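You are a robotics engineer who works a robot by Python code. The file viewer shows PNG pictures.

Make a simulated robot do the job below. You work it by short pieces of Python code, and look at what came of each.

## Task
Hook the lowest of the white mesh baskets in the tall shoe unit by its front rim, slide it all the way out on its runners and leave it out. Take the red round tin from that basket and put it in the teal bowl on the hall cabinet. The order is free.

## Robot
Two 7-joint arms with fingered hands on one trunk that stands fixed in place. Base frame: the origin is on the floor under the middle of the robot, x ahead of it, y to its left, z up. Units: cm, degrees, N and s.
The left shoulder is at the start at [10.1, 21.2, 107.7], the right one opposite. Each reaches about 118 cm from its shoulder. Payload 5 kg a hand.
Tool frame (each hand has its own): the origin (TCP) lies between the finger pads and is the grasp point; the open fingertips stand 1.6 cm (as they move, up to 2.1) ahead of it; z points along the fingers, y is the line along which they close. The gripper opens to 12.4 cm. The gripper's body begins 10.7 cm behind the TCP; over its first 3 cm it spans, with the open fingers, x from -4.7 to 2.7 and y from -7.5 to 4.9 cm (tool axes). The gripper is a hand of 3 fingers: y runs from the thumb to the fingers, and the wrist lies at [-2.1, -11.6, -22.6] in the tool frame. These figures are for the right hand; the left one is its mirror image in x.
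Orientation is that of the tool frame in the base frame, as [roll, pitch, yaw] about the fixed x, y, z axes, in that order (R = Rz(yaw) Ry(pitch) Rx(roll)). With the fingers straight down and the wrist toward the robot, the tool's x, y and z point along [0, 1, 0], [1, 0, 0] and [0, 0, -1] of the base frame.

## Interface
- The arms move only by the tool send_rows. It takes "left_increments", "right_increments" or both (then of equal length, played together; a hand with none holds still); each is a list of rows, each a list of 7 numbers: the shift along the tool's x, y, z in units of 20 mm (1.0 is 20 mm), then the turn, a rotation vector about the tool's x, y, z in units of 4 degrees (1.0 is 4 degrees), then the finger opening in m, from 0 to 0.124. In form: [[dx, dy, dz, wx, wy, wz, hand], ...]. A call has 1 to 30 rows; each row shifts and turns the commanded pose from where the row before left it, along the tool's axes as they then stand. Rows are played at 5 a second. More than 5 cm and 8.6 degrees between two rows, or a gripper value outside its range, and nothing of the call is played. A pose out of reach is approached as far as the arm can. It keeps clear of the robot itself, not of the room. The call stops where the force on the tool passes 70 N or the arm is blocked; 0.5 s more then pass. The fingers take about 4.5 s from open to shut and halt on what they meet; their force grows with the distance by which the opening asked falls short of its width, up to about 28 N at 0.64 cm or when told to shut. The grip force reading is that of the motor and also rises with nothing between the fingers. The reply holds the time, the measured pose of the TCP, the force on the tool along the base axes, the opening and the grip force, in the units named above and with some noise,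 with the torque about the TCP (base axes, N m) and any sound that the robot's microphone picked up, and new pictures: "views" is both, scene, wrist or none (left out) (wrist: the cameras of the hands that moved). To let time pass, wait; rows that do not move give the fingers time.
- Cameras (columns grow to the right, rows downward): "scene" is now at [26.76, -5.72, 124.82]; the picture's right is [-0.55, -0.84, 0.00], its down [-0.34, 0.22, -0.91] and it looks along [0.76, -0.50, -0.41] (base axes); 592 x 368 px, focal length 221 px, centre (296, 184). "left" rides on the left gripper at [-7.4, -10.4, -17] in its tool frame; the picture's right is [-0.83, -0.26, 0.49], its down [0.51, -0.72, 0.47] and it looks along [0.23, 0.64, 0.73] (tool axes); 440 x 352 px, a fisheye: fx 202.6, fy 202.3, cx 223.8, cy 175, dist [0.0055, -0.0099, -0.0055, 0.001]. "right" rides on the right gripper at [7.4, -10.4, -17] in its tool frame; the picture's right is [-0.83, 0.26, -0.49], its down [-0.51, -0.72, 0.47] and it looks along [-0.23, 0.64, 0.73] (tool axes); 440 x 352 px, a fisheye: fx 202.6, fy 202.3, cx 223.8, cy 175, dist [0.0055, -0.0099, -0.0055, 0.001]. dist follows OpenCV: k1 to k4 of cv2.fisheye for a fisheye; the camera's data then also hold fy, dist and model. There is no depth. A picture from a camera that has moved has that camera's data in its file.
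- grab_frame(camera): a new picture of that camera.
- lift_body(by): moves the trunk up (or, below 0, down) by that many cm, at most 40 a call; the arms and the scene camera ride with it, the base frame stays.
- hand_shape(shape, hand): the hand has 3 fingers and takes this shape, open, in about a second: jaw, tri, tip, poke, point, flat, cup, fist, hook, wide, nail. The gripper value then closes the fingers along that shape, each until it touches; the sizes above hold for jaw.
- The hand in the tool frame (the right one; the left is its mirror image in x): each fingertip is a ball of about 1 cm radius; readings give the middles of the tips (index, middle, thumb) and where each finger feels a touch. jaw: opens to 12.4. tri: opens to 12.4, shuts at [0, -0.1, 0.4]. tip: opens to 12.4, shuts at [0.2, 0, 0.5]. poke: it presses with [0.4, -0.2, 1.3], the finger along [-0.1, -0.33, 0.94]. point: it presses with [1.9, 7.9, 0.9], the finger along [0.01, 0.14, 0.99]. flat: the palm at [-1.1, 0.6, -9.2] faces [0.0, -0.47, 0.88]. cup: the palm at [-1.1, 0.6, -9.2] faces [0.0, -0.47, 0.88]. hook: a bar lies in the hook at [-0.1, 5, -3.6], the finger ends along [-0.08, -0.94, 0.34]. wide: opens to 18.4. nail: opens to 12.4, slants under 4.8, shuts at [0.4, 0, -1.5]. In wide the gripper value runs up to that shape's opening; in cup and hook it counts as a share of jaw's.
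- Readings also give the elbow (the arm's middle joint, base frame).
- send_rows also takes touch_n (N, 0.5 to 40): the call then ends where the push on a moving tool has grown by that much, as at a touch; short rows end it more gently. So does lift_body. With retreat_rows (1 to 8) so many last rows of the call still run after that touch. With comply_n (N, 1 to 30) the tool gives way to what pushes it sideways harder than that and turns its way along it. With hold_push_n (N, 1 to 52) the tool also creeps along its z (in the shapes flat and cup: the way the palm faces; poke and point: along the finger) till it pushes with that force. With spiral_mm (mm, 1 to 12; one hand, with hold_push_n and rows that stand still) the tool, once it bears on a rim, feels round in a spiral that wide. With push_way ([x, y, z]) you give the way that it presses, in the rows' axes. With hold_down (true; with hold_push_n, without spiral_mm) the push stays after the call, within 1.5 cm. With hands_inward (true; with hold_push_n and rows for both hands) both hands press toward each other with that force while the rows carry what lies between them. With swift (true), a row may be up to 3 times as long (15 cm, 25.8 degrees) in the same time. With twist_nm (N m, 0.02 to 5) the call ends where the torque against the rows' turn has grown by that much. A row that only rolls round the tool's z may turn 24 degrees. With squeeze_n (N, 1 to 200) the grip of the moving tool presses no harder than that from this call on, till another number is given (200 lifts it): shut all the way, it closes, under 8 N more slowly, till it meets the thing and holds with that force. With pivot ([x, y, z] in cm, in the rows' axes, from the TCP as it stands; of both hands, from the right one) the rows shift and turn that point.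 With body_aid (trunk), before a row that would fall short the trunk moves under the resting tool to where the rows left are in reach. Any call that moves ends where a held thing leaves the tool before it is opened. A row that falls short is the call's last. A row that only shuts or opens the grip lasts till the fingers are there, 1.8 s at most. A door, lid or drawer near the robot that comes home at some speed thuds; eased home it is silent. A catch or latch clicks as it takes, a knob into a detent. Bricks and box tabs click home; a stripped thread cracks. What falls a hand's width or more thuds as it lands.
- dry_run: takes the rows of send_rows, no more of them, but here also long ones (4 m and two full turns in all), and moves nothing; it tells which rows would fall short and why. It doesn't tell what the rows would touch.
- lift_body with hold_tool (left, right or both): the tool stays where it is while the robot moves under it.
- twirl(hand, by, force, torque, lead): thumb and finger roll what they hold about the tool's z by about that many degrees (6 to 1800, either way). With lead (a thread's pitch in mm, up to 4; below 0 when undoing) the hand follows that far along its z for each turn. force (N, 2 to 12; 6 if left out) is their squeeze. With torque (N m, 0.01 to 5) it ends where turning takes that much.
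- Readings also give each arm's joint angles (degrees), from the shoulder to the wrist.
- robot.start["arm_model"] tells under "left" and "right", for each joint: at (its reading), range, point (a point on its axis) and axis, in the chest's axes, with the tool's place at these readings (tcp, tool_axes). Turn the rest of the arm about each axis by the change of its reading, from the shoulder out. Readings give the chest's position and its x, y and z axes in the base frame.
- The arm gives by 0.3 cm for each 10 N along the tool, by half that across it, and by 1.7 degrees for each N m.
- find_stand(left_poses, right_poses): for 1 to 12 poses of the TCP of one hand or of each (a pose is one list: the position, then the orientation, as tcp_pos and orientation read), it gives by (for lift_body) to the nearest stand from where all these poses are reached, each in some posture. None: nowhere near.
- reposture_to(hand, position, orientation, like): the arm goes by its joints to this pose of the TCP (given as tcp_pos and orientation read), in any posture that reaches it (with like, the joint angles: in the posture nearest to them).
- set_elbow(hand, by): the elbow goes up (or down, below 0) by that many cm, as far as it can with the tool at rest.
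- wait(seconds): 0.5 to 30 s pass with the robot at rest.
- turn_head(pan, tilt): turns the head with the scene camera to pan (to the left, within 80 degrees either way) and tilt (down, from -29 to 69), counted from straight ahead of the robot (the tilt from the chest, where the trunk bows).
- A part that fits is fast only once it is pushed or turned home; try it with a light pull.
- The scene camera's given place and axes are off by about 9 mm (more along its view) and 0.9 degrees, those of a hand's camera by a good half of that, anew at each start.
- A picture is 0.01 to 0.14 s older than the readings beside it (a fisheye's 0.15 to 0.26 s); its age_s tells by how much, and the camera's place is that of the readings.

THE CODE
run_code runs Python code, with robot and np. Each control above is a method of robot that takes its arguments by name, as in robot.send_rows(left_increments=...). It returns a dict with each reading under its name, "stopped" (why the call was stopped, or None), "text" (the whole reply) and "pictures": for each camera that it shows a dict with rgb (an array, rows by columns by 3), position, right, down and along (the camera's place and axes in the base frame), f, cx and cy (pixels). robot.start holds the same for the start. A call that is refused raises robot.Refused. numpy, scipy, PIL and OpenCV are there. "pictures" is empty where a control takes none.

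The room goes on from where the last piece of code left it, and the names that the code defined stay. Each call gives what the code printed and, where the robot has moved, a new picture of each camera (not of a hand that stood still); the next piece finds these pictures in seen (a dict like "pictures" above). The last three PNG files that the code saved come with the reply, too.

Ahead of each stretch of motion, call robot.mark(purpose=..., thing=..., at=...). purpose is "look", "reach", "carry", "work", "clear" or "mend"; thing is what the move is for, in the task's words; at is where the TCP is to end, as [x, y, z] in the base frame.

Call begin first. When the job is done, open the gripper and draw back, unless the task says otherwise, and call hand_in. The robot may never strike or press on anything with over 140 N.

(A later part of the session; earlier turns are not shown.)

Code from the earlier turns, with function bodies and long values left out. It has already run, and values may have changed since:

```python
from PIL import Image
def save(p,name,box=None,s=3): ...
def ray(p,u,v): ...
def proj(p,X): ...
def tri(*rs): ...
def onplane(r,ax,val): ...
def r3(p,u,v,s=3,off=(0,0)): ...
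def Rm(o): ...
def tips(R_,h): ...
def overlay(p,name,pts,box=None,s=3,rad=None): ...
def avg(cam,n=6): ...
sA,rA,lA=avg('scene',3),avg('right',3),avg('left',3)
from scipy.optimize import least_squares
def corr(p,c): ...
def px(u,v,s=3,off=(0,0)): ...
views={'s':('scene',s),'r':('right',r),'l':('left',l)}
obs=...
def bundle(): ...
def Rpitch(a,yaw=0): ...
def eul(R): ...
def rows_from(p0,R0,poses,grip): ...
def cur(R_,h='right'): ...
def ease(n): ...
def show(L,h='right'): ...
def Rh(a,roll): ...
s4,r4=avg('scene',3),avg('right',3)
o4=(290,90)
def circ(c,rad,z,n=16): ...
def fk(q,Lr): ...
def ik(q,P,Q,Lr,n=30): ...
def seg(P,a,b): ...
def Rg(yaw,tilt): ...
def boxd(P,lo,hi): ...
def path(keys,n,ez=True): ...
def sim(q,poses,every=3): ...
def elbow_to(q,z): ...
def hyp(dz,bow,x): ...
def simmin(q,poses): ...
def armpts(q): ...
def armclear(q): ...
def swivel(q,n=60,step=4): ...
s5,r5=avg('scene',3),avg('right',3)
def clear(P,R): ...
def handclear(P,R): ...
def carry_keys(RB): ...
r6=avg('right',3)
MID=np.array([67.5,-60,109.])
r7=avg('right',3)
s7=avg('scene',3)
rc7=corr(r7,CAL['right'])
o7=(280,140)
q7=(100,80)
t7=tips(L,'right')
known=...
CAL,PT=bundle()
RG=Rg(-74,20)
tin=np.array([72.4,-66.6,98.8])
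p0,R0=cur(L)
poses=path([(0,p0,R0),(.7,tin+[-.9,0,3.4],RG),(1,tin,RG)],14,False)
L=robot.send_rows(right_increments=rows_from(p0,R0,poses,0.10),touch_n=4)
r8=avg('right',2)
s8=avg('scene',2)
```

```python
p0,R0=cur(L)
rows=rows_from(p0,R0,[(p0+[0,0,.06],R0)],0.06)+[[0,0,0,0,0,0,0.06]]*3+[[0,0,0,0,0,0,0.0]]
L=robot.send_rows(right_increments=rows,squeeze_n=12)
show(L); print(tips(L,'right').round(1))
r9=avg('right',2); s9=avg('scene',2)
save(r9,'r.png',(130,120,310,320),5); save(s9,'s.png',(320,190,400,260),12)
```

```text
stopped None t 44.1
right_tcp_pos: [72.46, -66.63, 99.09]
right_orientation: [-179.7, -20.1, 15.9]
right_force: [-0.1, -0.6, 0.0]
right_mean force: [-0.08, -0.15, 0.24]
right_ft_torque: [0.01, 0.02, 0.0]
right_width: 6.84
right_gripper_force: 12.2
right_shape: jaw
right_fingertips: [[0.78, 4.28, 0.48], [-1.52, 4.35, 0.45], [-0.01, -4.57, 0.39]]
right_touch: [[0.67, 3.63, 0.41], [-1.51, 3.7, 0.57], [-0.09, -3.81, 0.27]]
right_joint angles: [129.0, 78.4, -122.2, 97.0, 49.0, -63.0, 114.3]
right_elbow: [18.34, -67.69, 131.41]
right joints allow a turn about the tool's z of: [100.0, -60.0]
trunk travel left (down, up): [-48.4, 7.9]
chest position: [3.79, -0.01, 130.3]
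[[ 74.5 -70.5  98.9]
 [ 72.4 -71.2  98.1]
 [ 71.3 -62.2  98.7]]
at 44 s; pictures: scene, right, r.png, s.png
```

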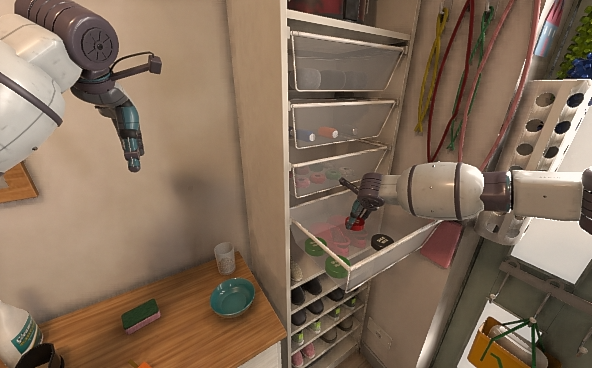

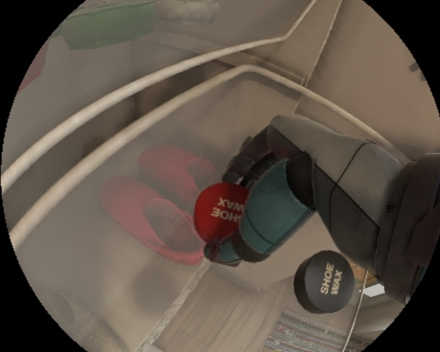

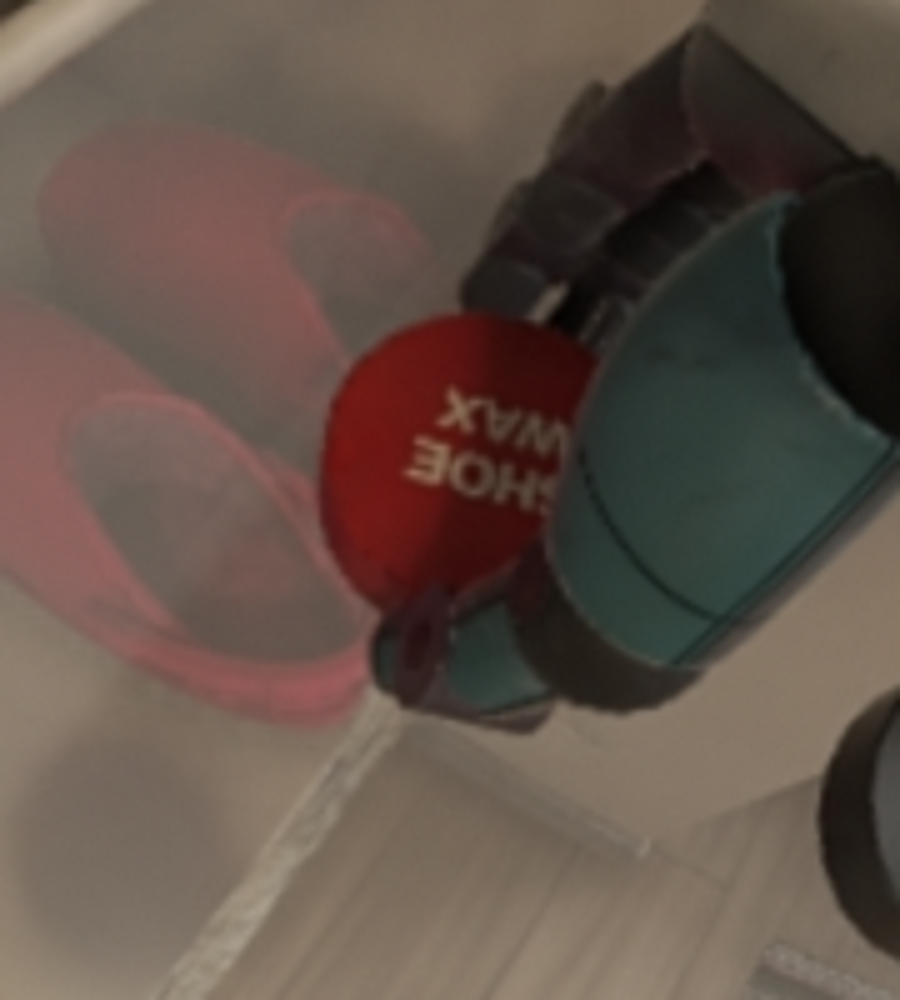

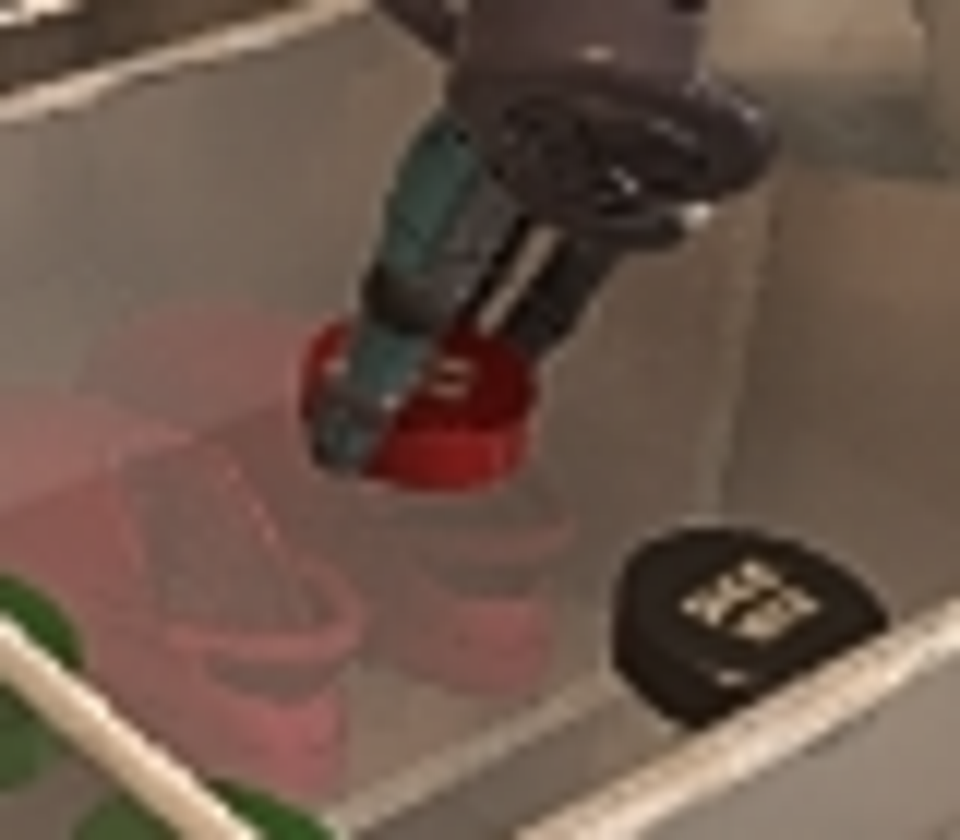

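```python
robot.mark(purpose='carry',thing='red round tin',at=[79.5,-16.8,80.4])
p0,R0=cur(L); pGrasp=p0
END=np.array([64.5,-22,113.5])
keys=[(0,p0,R0),(.08,p0+[-1.2,0,4],RG),(.25,[66,-63.5,112],RG),(.45,[62,-53,117],RG),(.72,[61.5,-37,117],RG),(1,END,RG)]
poses=path(keys,28)
sim(np.array(L['right_joint angles']),poses,4)
print([tuple(map(float,handclear(*p))) for p in poses[8::2]])
assert min(handclear(*p)[0] for p in poses)>2.5 and min(clear(*p)['upper'] for p in poses)>1.0
L=robot.send_rows(right_increments=rows_from(p0,R0,poses,0.0))
show(L)
```

```text
[ 72. -67. 102.] q [ 131.   80. -121.   99.   50.  -66.  112.] elb [ 17. -68. 132.] arm 8.0 5.3 hand 1.8 1.3 10.8 3.4
[ 68. -65. 110.] q [ 138.   86. -117.  107.   52.  -76.  107.] elb [ 12. -69. 131.] arm 14.0 9.5 hand 7.6 4.3 13.8 7.0
[ 63. -56. 116.] q [ 143.   87. -113.  120.   55.  -90.  111.] elb [ 11. -69. 131.] arm 19.6 14.4 hand 14.5 7.8 13.3 17.6
[ 62. -44. 117.] q [ 142.   77. -112.  129.   59.  -98.  128.] elb [ 18. -67. 135.] arm 20.7 15.4 hand 15.6 8.7 12.7 29.3
[ 62. -32. 117.] q [ 140.   64. -111.  132.   64. -102.  143.] elb [ 28. -63. 140.] arm 21.2 17.2 hand 15.2 8.5 12.7 40.1
[ 64. -25. 115.] q [ 136.   53. -110.  129.   66. -103.  153.] elb [ 35. -57. 142.] arm 20.9 16.3 hand 12.8 7.3 13.1 47.0
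[ 64. -22. 114.] q [ 135.   48. -110.  128.   67. -103.  156.] elb [ 38. -55. 142.] arm 20.8 15.4 hand 11.6 6.6 13.4 49.5
[(13.9, 0.3), (12.3, 2.8), (10.6, 4.5), (6.6, 4.8), (3.7, 5.0), (3.5, 4.9), (4.4, 4.7), (5.5, 4.0), (7.3, 4.3), (8.4, 4.9)]
stopped None t 49.9
right_tcp_pos: [64.22, -21.93, 113.48]
right_orientation: [180.0, -19.8, 16.0]
right_force: [-0.2, 0.2, -0.4]
right_ft_torque: [0.0, 0.03, -0.01]
right_width: 6.84
right_gripper_force: 12.2
right_shape: jaw
right_fingertips: [[0.78, 4.28, 0.48], [-1.52, 4.35, 0.45], [0.12, -4.54, 0.43]]
right_touch: [[0.74, 3.59, 0.34], [-1.37, 3.66, 0.4], [0.01, -3.76, 0.27]]
right_joint angles: [134.4, 48.5, -109.7, 127.9, 66.9, -103.7, 155.6]
right_elbow: [37.59, -54.77, 141.85]
right joints allow a turn about the tool's z of: [20.0, -120.0]
trunk travel left (down, up): [-48.4, 7.9]
chest position: [3.78, 0.0, 130.35]
at 50 s; pictures: scene, right
```

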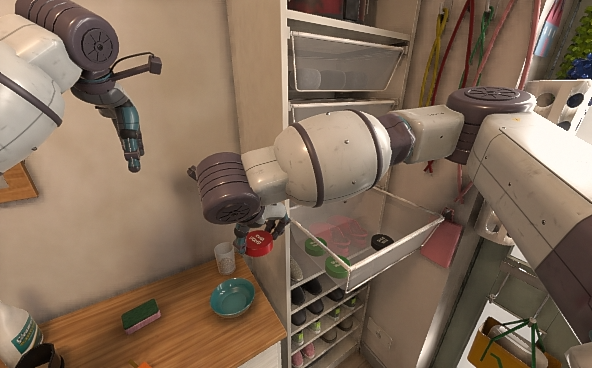

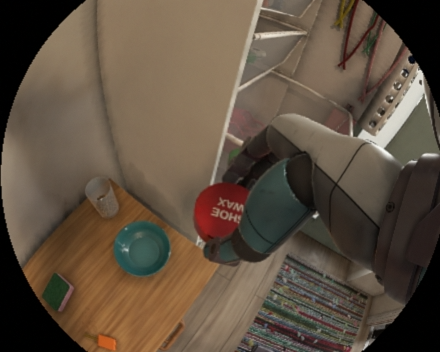

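```python
r10=avg('right',3); s10=avg('scene',3); l10=avg('left',3)
rc10,sc10,lc10=corr(r10,CAL['right']),corr(s10,CAL['scene']),corr(l10,CAL['left'])
bowl=np.array([79.5,-16.9])
mk=circ(bowl,7.5,82.6,24)+circ(bowl,4.3,78.2)
ims=[overlay(rc10,None,mk,(105,212,180,287),7),overlay(sc10,None,mk,(195,260,270,335),7),overlay(lc10,None,mk,(312,212,387,287),7)]
im=Image.new('RGB',(525*3,525));[im.paste(a,(525*i,0)) for i,a in enumerate(ims)];im.save('b.png')
p0,R0=cur(L); qc=np.array(L['right_joint angles'])
PL=np.array([79.5,-16.9,80.4])
for de in(0,3,6):
  q=elbow_to(qc,fk(qc,L)[2][3][2]+de) if de else qc
  for yawB in(-66,-74,-82):
    RB=Rg(yawB,20)
    q3,m,lo,hi=simmin(q,path([(0,p0,R0),(.6,[77.5,-17,94],RB),(1,PL,RB)],16))
    print(de,yawB,*armclear(q3),q3.round(0),fk(q3,L)[2][3].round(0),hi[6])
```

```text
0 -66 2.9 6.0 [ 107.   31. -120.   95.   43.  -77.  156.] [ 48. -43. 125.] 156.0
0 -74 3.7 6.3 [ 107.   29. -120.   92.   47.  -82.  161.] [ 49. -41. 124.] 161.0
0 -82 4.7 6.8 [ 107.   26. -119.   90.   51.  -86.  165.] [ 50. -40. 124.] 165.0
3 -66 4.5 6.0 [ 110.   29. -125.   95.   45.  -75.  158.] [ 49. -42. 127.] 158.0
3 -74 5.4 6.5 [ 110.   27. -124.   92.   50.  -79.  163.] [ 50. -40. 126.] 163.0
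3 -82 6.3 7.1 [ 110.   25. -124.   90.   54.  -83.  167.] [ 50. -39. 126.] 167.0
6 -66 5.4 6.1 [ 113.   27. -129.   95.   47.  -73.  161.] [ 49. -41. 129.] 161.0
6 -74 7.1 6.7 [ 113.   25. -129.   92.   52.  -77.  165.] [ 50. -39. 128.] 165.0
6 -82 8.0 7.4 [ 112.   23. -128.   90.   57.  -80.  169.] [ 51. -37. 128.] 169.0
at 50 s; pictures: b.png
```

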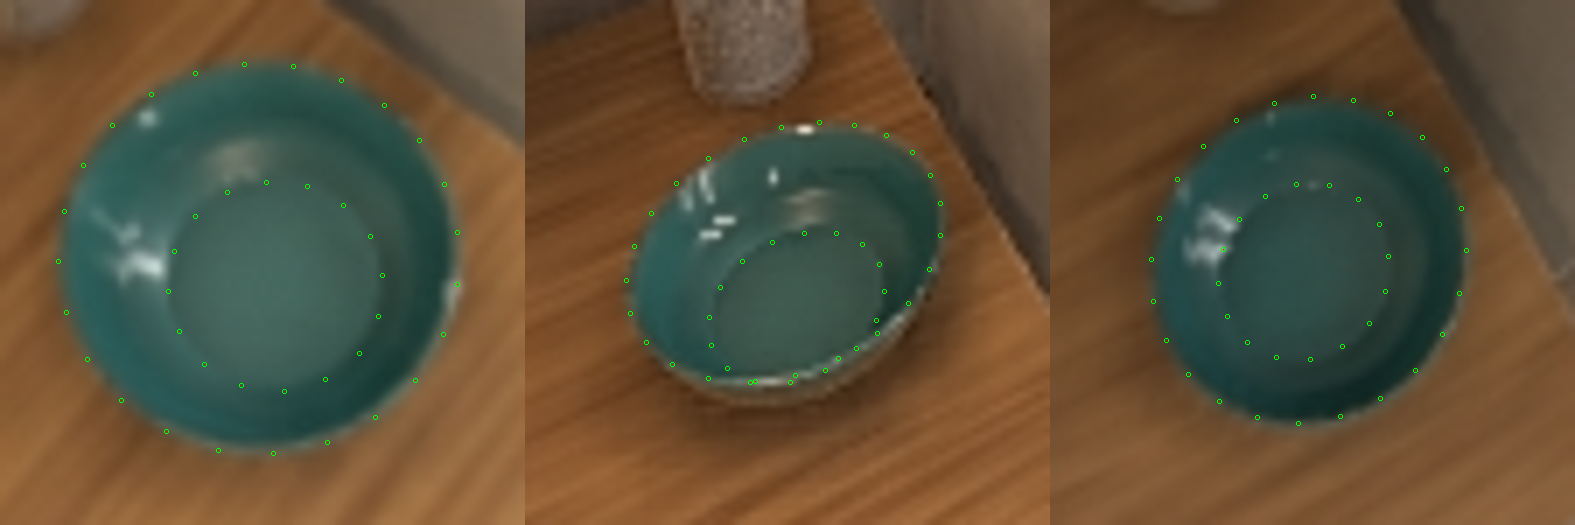

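```python
RB=Rg(-80,20)
p0,R0=cur(L)
ABV=np.array([79.5,-16.8,86.0])
poses=path([(0,p0,R0),(.7,[77.5,-17,94],RB),(1,ABV,RB)],16)
print(min(handclear(*p)[1] for p in poses))
L=robot.send_rows(right_increments=rows_from(p0,R0,poses,0.0))
show(L)
qc=np.array(L['right_joint angles']); print('now',armclear(qc))
q3,m,lo,hi=simmin(qc,path([(0,ABV,RB),(1,PL,RB)],5)); print('end',armclear(q3),q3.round(0))
r11=avg('right',2); s11=avg('scene',2); l11=avg('left',2)
save(s11,'s.png',(150,140,450,340),4)
overlay(corr(r11,CAL['right']),'r.png',circ(bowl,7.5,82.5,24)+circ(bowl,4.3,78.1)+circ(L['right_tcp_pos'],3.65,L['right_tcp_pos'][2]+.3,12),(130,120,310,320),5)
```

```text
5.0
stopped None t 53.6
right_tcp_pos: [79.53, -16.7, 86.1]
right_orientation: [179.9, -20.5, 10.2]
right_force: [0.8, -1.2, -0.4]
right_ft_torque: [0.03, -0.02, 0.01]
right_width: 6.87
right_gripper_force: 12.2
right_shape: jaw
right_fingertips: [[0.78, 4.28, 0.48], [-1.52, 4.35, 0.45], [-0.16, -4.59, 0.38]]
right_touch: [[0.69, 3.59, 0.48], [-1.36, 3.76, 0.44], [-0.23, -3.79, 0.37]]
right_joint angles: [108.6, 29.8, -114.0, 94.4, 50.2, -89.6, 161.2]
right_elbow: [48.75, -42.2, 125.63]
right joints allow a turn about the tool's z of: [40.0, -360.0]
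trunk travel left (down, up): [-48.4, 7.9]
chest position: [3.79, 0.01, 130.25]
now (np.float64(6.0), np.float64(6.4))
end (np.float64(3.3), np.float64(6.6)) [ 105.   28. -115.   90.   48.  -87.  162.]
at 54 s; pictures: scene, right, s.png, r.png
```

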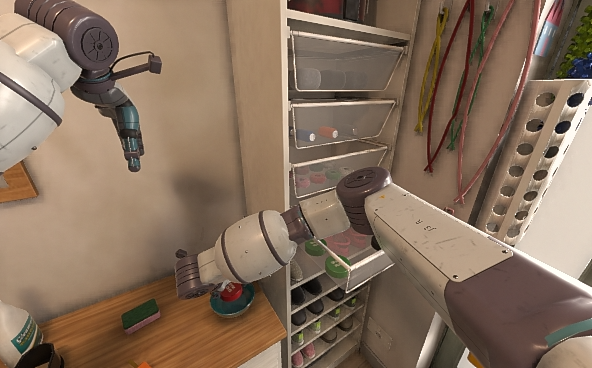

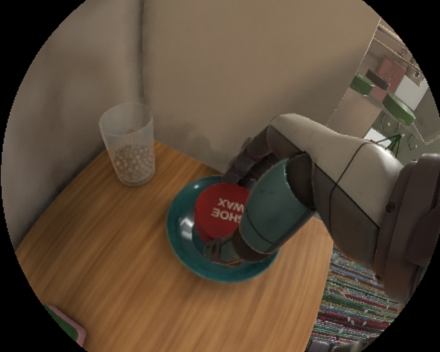

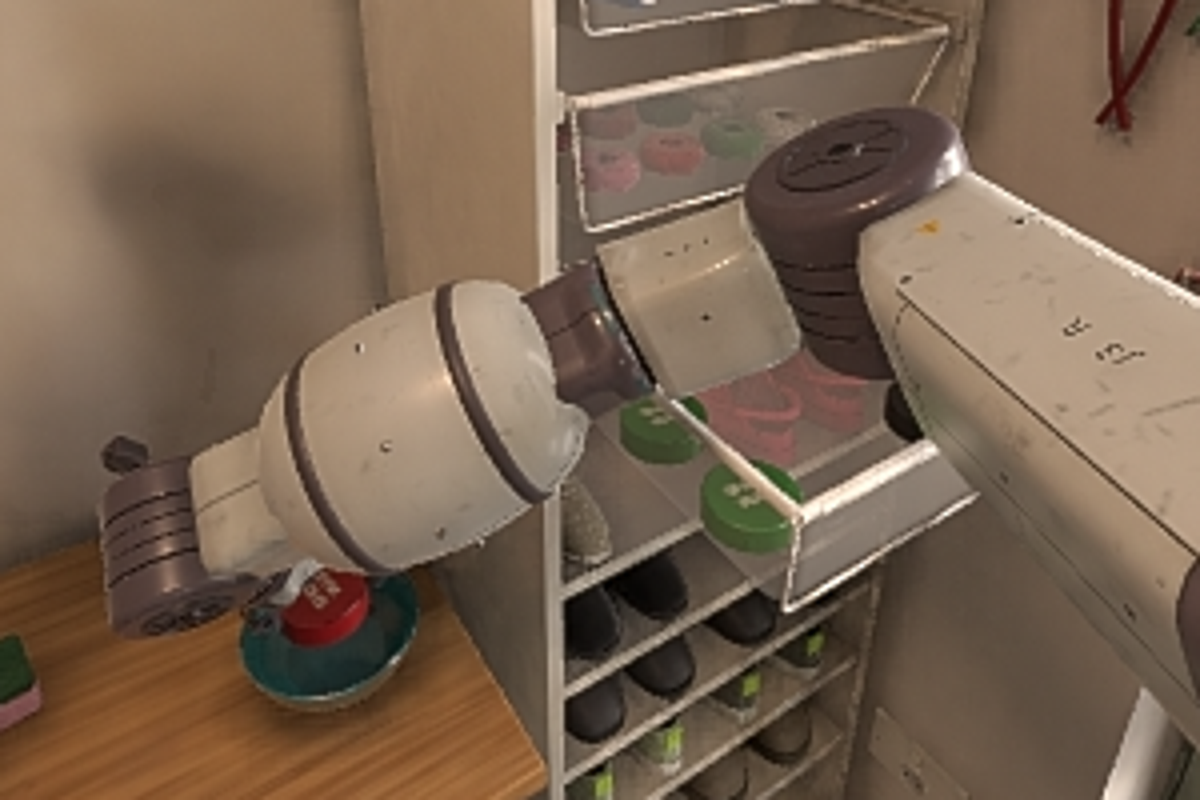

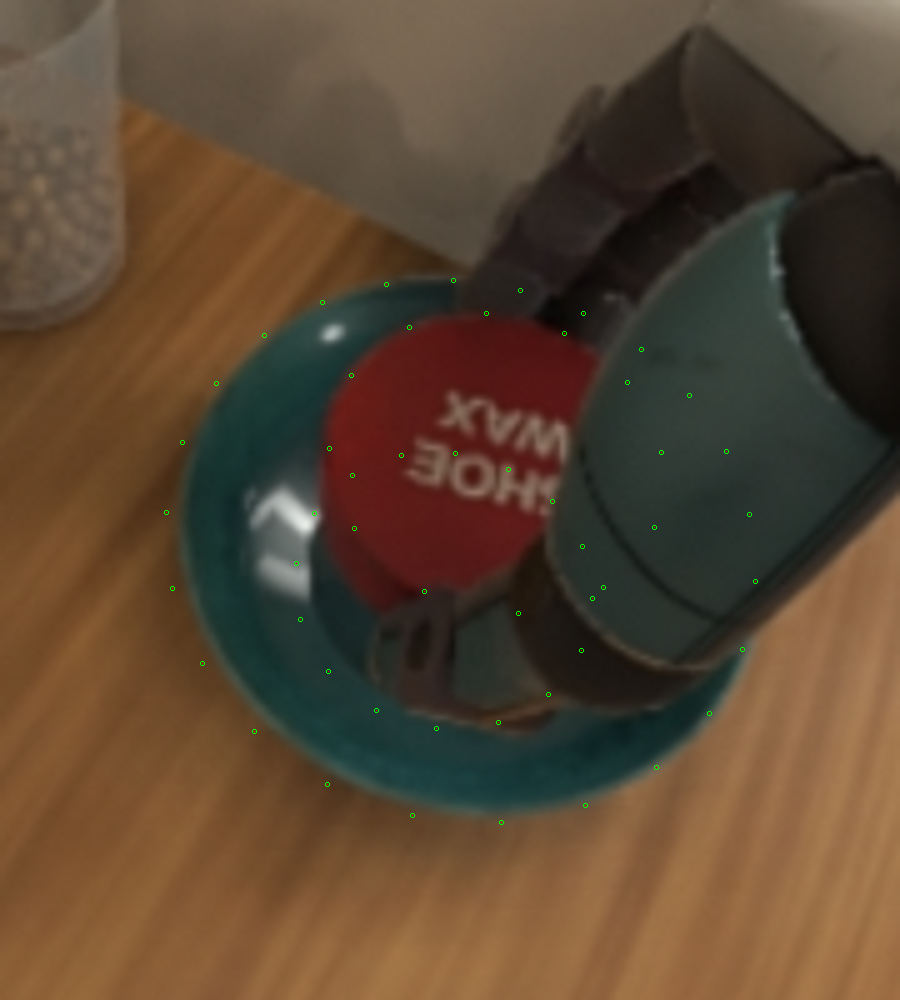

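```python
L=robot.set_elbow(hand='right',by=3.0)
print(L['stopped'],L['right_joint angles'],armclear(np.array(L['right_joint angles'])))
p0,R0=cur(L)
zs=[85.3,84.5,83.7,82.9,82.2,81.7,81.3,81.0,80.7,80.45,80.2,79.95,79.7]
poses=[(np.array([p0[0]+(79.4-p0[0])*min(1,(i+1)/4),p0[1]+(-16.9-p0[1])*min(1,(i+1)/4),z]),RB) for i,z in enumerate(zs)]
L=robot.send_rows(right_increments=rows_from(p0,R0,poses,0.0),touch_n=3)
show(L); print(armclear(np.array(L['right_joint angles'])))
r12=avg('right',2); s12=avg('scene',2); l12=avg('left',2)
save(s12,'s.png',(170,240,290,340),8); save(l12,'l.png',(300,200,410,310),7)
overlay(corr(r12,CAL['right']),'r.png',circ(bowl,7.5,82.5,24),(130,120,310,320),5)
```

```text
None [112.4, 28.0, -119.9, 94.2, 53.6, -86.2, 163.9] (np.float64(8.0), np.float64(6.4))
stopped stopped in row 9 (right hand): the force on the tool changed by as much as was asked; the commanded pose now lies on the row's line, as far along as the tool got t 57.4
right_tcp_pos: [79.35, -16.8, 81.36]
right_orientation: [179.8, -19.8, 10.2]
right_force: [-0.1, -0.6, -0.6]
right_ft_torque: [-0.07, -0.01, 0.0]
right_width: 6.87
right_gripper_force: 11.8
right_shape: jaw
right_fingertips: [[0.78, 4.28, 0.48], [-1.52, 4.35, 0.45], [0.0, -4.5, 0.44]]
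right_touch: [[0.65, 3.62, 0.5], [-1.4, 3.69, 0.55], [0.04, -4.01, 0.43]]
right_joint angles: [104.5, 28.7, -114.0, 91.4, 47.8, -88.2, 161.6]
right_elbow: [48.71, -40.89, 122.49]
right joints allow a turn about the tool's z of: [40.0, -360.0]
trunk travel left (down, up): [-48.4, 8.0]
chest position: [3.75, 0.07, 130.15]
stopped in row 9 (right hand): the force on the tool changed by as much as was asked; the commanded pose now lies on the row's line, as far along as the tool got
(np.float64(3.3), np.float64(6.7))
at 57 s; pictures: scene, right, s.png, l.png, r.png
```

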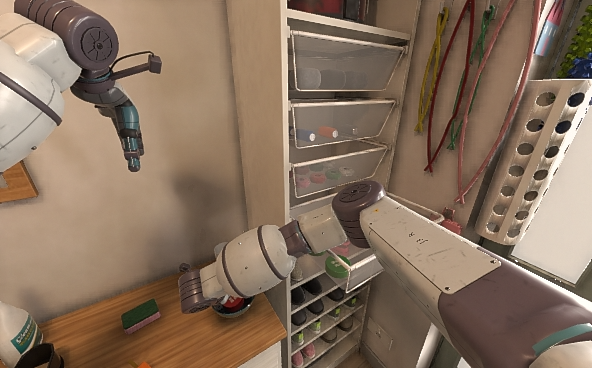

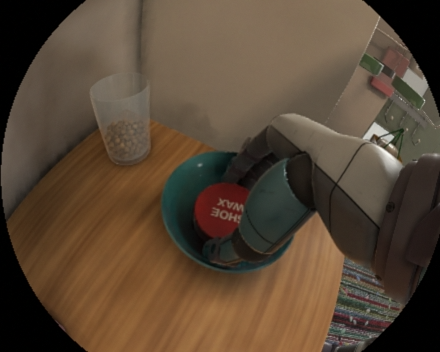

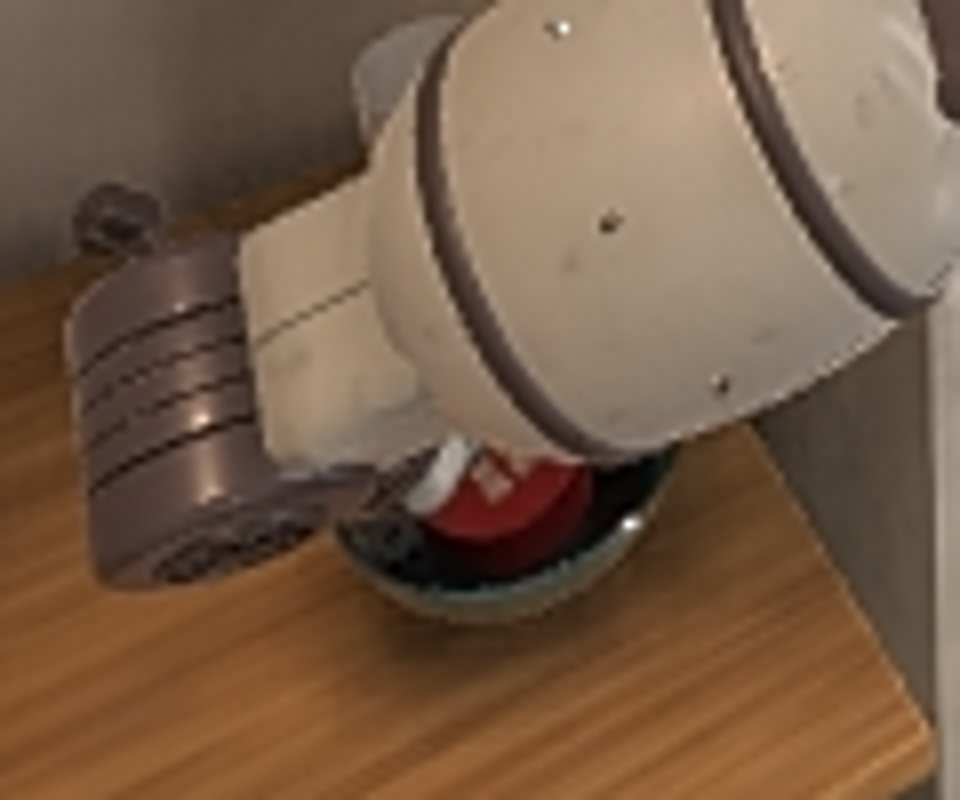

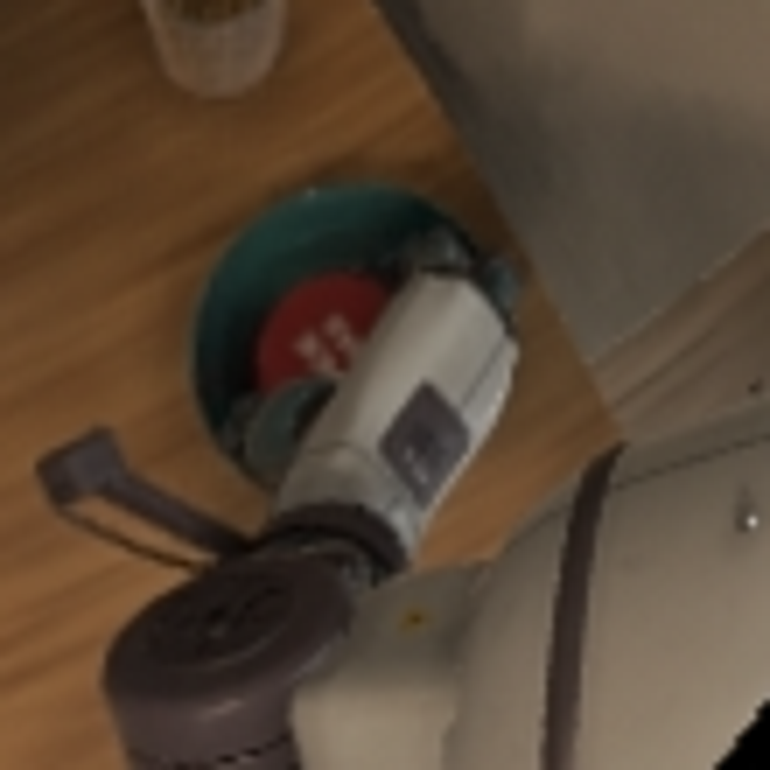

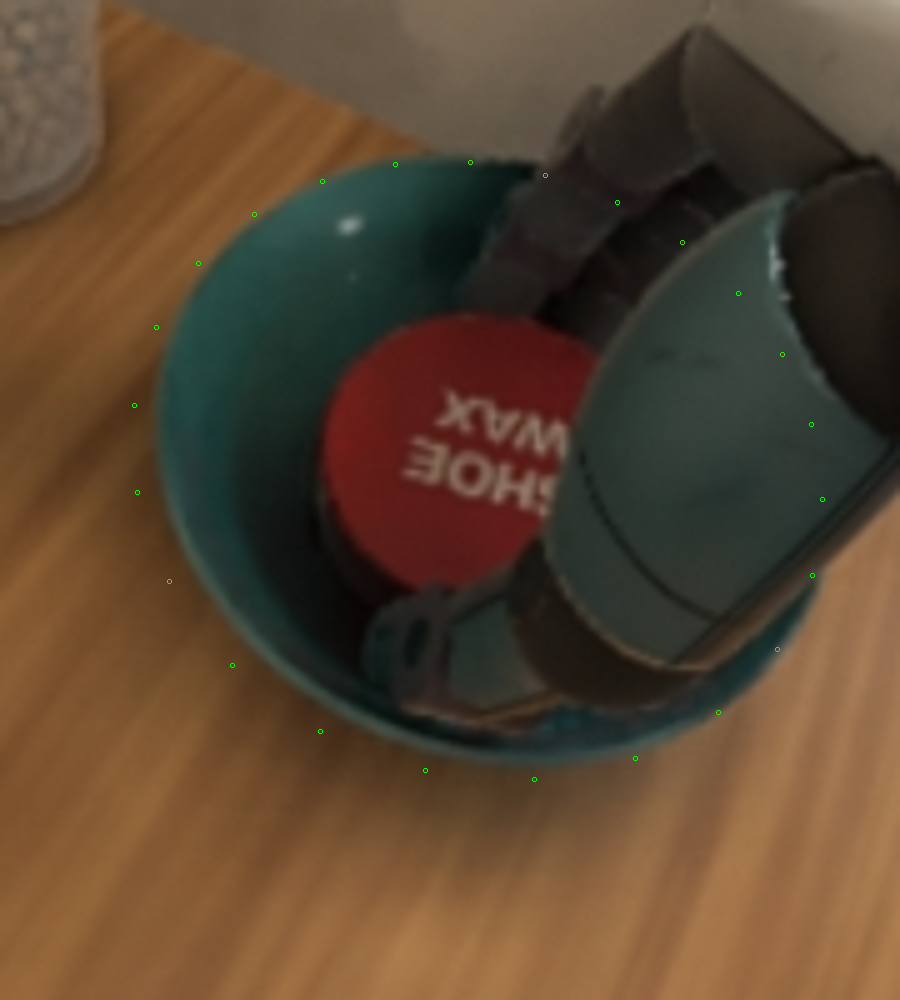

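```python
rc11,rc12=corr(r11,CAL['right']),corr(r12,CAL['right']); sAc=corr(sA,CAL['scene'])
def fitc(data,x0,fix=None):
    def f(x):
        if fix is not None: x=np.r_[x,fix]
        o=[]
        for p,uvs in data:
            for uv in uvs:
                a,d=ray(p,*uv); X=a+d*(x[3]-a[2])/d[2]; o.append(np.hypot(X[0]-x[0],X[1]-x[1])-x[2])
        return o
    o=least_squares(f,x0); return o.x.round(2),np.std(o.fun).round(2)
q11=(130,120)
rimd=[(rc11,[px(u,v,5,q11) for u,v in[(430,277),(325,302),(220,390),(180,510),(222,660),(330,768),(490,815),(650,768),(742,660)]]),
(rc10,[px(u,v,7,(105,212)) for u,v in[(260,56),(125,110),(60,255),(120,395),(265,453),(405,390),(461,255),(405,115)]]),
(sAc,[px(u,v,9,(190,220)) for u,v in[(430,134),(250,180),(112,350),(170,440),(300,469),(500,412),(620,255),(560,170)]]),
(sc10,[px(u-525,v,7,(195,260)) for u,v in[(825,124),(700,168),(630,295),(670,367),(755,387),(880,332),(944,215),(905,145)]])]
rimfit=fitc(rimd,[79.5,-16.9,7.5,82.5]); print('rim',rimfit)
fl=[(rc10,[px(u,v,7,(105,212)) for u,v in[(266,181),(195,214),(167,285),(204,364),(280,391),(380,290),(345,207)]]),
(sAc,[px(u,v,9,(190,220)) for u,v in[(420,288),(330,308),(262,365),(242,425),(490,308),(523,365)]]),
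(sc10,[px(u-525,v,7,(195,260)) for u,v in[(815,231),(745,258),(708,320),(865,243),(886,290)]]),
(rc11,[px(u,v,5,q11) for u,v in[(311,580),(325,640),(360,685)]])]
print('floor',fitc(fl,[79.5,-16.9,4.3,78.2]))
print('rim now',fitc([(rc12,[px(u,v,5,q11) for u,v in[(470,157),(322,182),(210,268),(157,410),(190,570),(320,712),(520,765),(690,720),(815,595)]])],[79.5,-16.9],rimfit[0][2:]))
tf=fitc([(rc12,[px(u,v,5,q11) for u,v in[(470,312),(375,345),(323,445),(350,535),(415,585),(590,348)]])],[79.5,-16.9],[3.65,81.75]); print('tin',tf)
print(tips(L,'right').round(2))
```

```text
rim (array([ 79.45, -17.08,   7.52,  82.5 ]), np.float64(0.13))
floor (array([ 79.25, -16.91,   4.24,  78.84]), np.float64(0.11))
rim now (array([ 79.26, -17.32]), np.float64(0.07))
tin (array([ 79.29, -16.69]), np.float64(0.05))
[[ 80.99 -20.86  81.19]
 [ 78.86 -21.31  80.44]
 [ 78.71 -12.35  80.93]]
at 57 s; pictures: none, as the robot has not moved
```

```python
OUT=np.array([68,-17,104.])
robot.mark(purpose='clear',thing='red round tin',at=OUT.tolist())
p0,R0=cur(L)
pa=p0+[0,.15,0]
L=robot.send_rows(right_increments=rows_from(p0,R0,[(pa,R0),(pa,R0),(pa,R0)],0.080))
show(L)
print('touch',L.get('right_touch'))
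if L['right_width']>7.6 and L['right_gripper_force']<3:
    p0,R0=cur(L)
    poses=path([(0,p0,R0),(.25,p0+[0,0,5],R0),(.5,p0+[-2,0,11],R0),(1,OUT,R0)],14)
    g=[0.080 if P[2]<p0[2]+4 else min(0.11,0.080+(P[2]-p0[2]-4)*0.002) for P,_ in poses]
    L=robot.send_rows(right_increments=rows_from(p0,R0,poses,g)); show(L)
```

```text
stopped None t 58.4
right_tcp_pos: [79.25, -16.53, 81.55]
right_orientation: [179.9, -19.8, 10.1]
right_force: [0.1, 0.0, 0.5]
right_mean force: [0.09, -0.64, 0.76]
right_ft_torque: [0.02, 0.03, -0.02]
right_width: 7.29
right_gripper_force: 0.1
right_shape: jaw
right_fingertips: [[0.81, 4.81, 0.46], [-1.39, 4.54, 0.55], [0.09, -4.46, 0.37]]
right_touch: [-, [-1.7, 7.02, -0.68], [0.51, -4.96, 0.6]]
right_joint angles: [104.5, 28.6, -113.9, 91.4, 47.9, -88.3, 161.7]
right_elbow: [48.78, -41.33, 122.29]
right joints allow a turn about the tool's z of: [40.0, -360.0]
trunk travel left (down, up): [-48.4, 8.0]
chest position: [3.75, 0.07, 130.15]
touch [None, [-1.7, 7.02, -0.68], [0.51, -4.96, 0.6]]
at 58 s; pictures: scene, right
```

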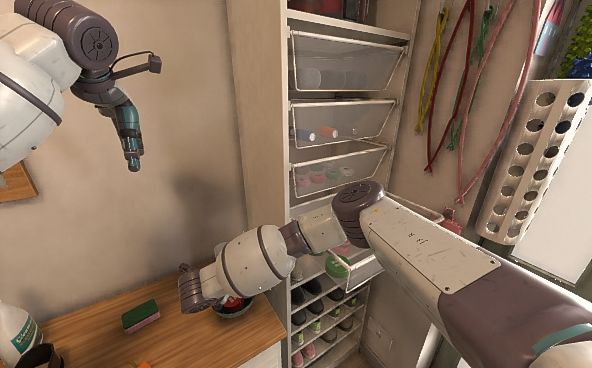

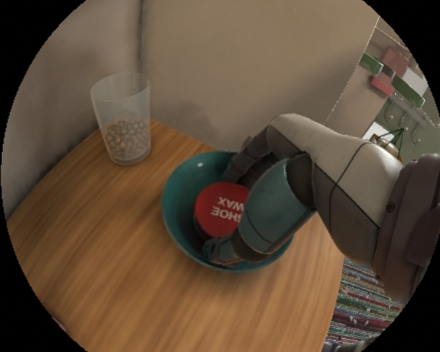

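```python
r13=avg('right',2); s13=avg('scene',2)
p0,R0=cur(L)
poses=[(p0+[0,0,d],R0) for d in(.1,.3,.6,1.0,1.4,1.8)]
L=robot.send_rows(right_increments=rows_from(p0,R0,poses,[.076,.076,.076,.076,.080,.080]))
show(L)
r14=avg('right',2); s14=avg('scene',2)
def pair(name,ims):
    im=Image.new('RGB',(sum(a.width for a in ims),ims[0].height)); x=0
    for a in ims: im.paste(a,(x,0)); x+=a.width
    im.save(name)
mk=circ([79.35,-17.2],7.5,82.5,24)+circ([79.3,-16.7],3.65,81.4,12)
pair('r.png',[overlay(corr(p,CAL['right']),None,mk,(140,130,310,300),4) for p in(r13,r14)])
pair('s.png',[overlay(corr(p,CAL['scene']),None,mk,(195,270,270,335),9) for p in(s13,s14)])
```

```text
stopped None t 60.2
right_tcp_pos: [79.28, -16.62, 83.05]
right_orientation: [179.8, -19.8, 10.2]
right_force: [-0.1, -0.3, 0.2]
right_ft_torque: [0.0, -0.02, -0.03]
right_width: 7.7
right_gripper_force: 0.0
right_shape: jaw
right_fingertips: [[0.78, 4.49, 0.49], [-1.58, 4.72, 0.51], [0.13, -4.81, 0.42]]
right_joint angles: [105.4, 29.3, -113.1, 92.7, 48.3, -89.4, 161.0]
right_elbow: [48.68, -41.48, 123.15]
right joints allow a turn about the tool's z of: [40.0, -360.0]
trunk travel left (down, up): [-48.4, 8.0]
chest position: [3.79, 0.07, 130.14]
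at 60 s; pictures: scene, right, r.png, s.png
```

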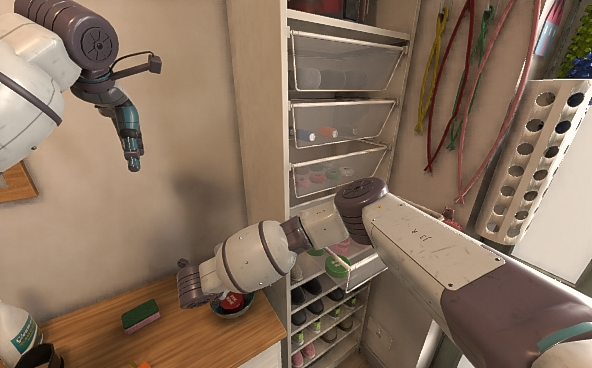

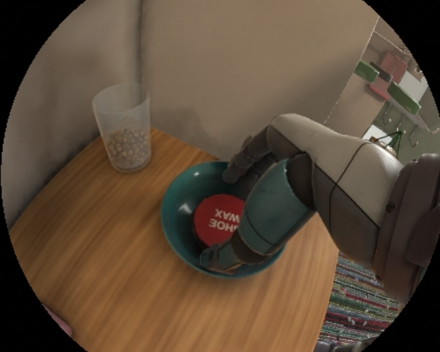

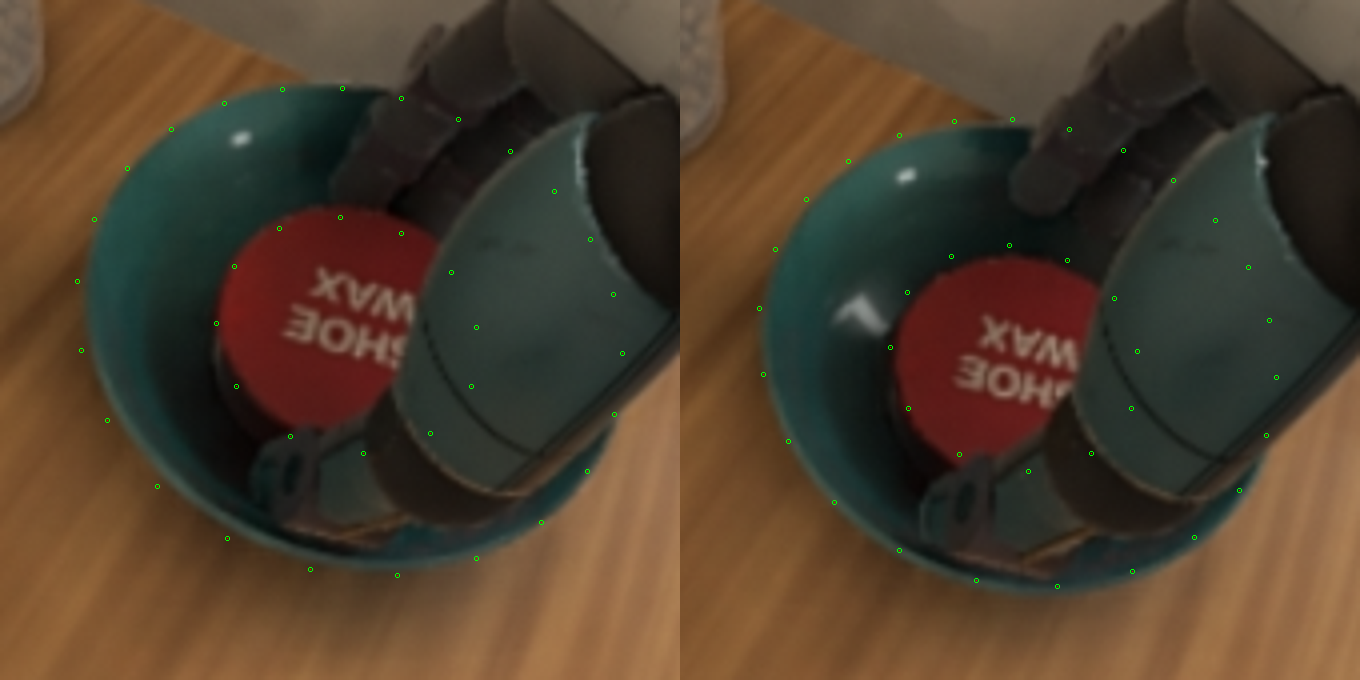

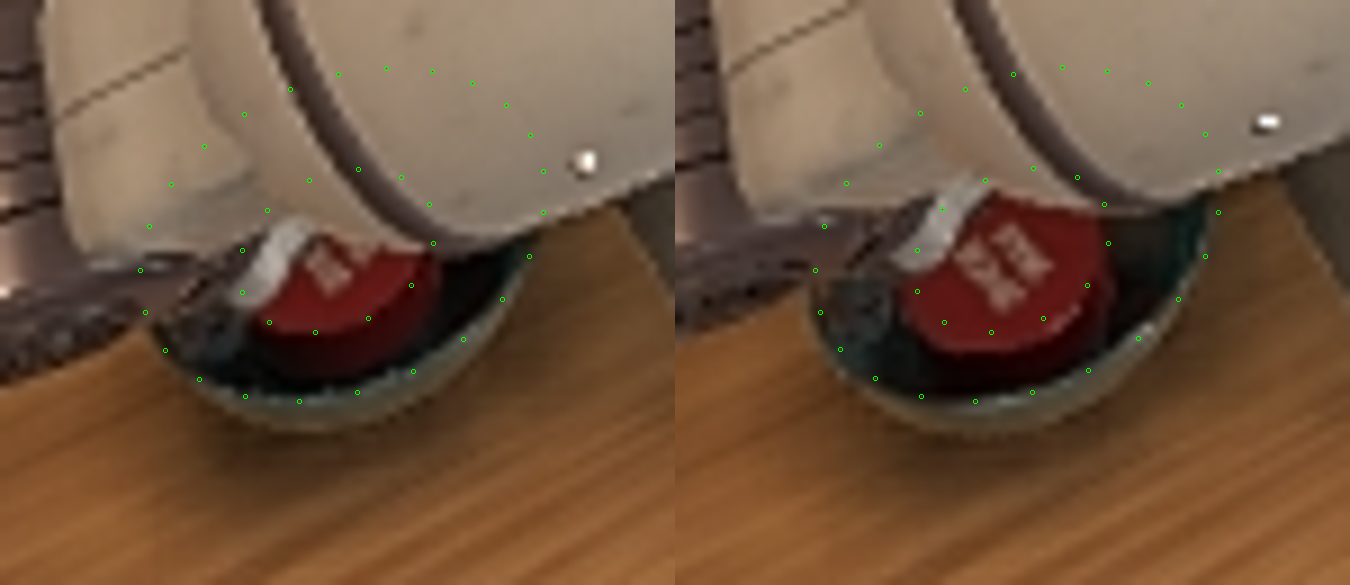

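```python
p0,R0=cur(L)
poses=path([(0,p0,R0),(.22,p0+[0,0,4.5],R0),(.5,p0+[-2.5,0,11],R0),(1,OUT,R0)],14)
g=[0.080 if P[2]<p0[2]+2.5 else min(0.12,0.080+(P[2]-p0[2]-2.5)*0.003) for P,_ in poses]
L=robot.send_rows(right_increments=rows_from(p0,R0,poses,g)); show(L)
sF,rF,lF=avg('scene',3),avg('right',3),avg('left',3)
scF=corr(sF,CAL['scene'])
overlay(scF,'s.png',[PT['rimLout'],PT['rim2L'],PT['green'],PT['glass'],PT['sponge'],PT['bagBL']]+circ([79.45,-17.0],7.5,82.5,16),(100,100,500,368),4)
overlay(corr(rF,CAL['right']),'r.png',circ([79.45,-17.0],7.5,82.5,16),None,3)
```

```text
stopped None t 63.5
right_tcp_pos: [67.98, -17.01, 104.17]
right_orientation: [179.9, -19.9, 10.2]
right_force: [-0.3, 0.0, 0.2]
right_ft_torque: [0.0, 0.01, -0.01]
right_width: 11.74
right_gripper_force: 0.1
right_shape: jaw
right_fingertips: [[0.81, 6.95, 0.4], [-1.61, 6.95, 0.47], [0.0, -6.96, 0.29]]
right_joint angles: [120.0, 39.3, -106.2, 119.0, 60.8, -106.7, 164.3]
right_elbow: [44.47, -48.72, 134.03]
right joints allow a turn about the tool's z of: [10.0, -130.0]
trunk travel left (down, up): [-48.4, 8.0]
chest position: [3.77, 0.02, 130.29]
at 64 s; pictures: scene, right, s.png, r.png
```

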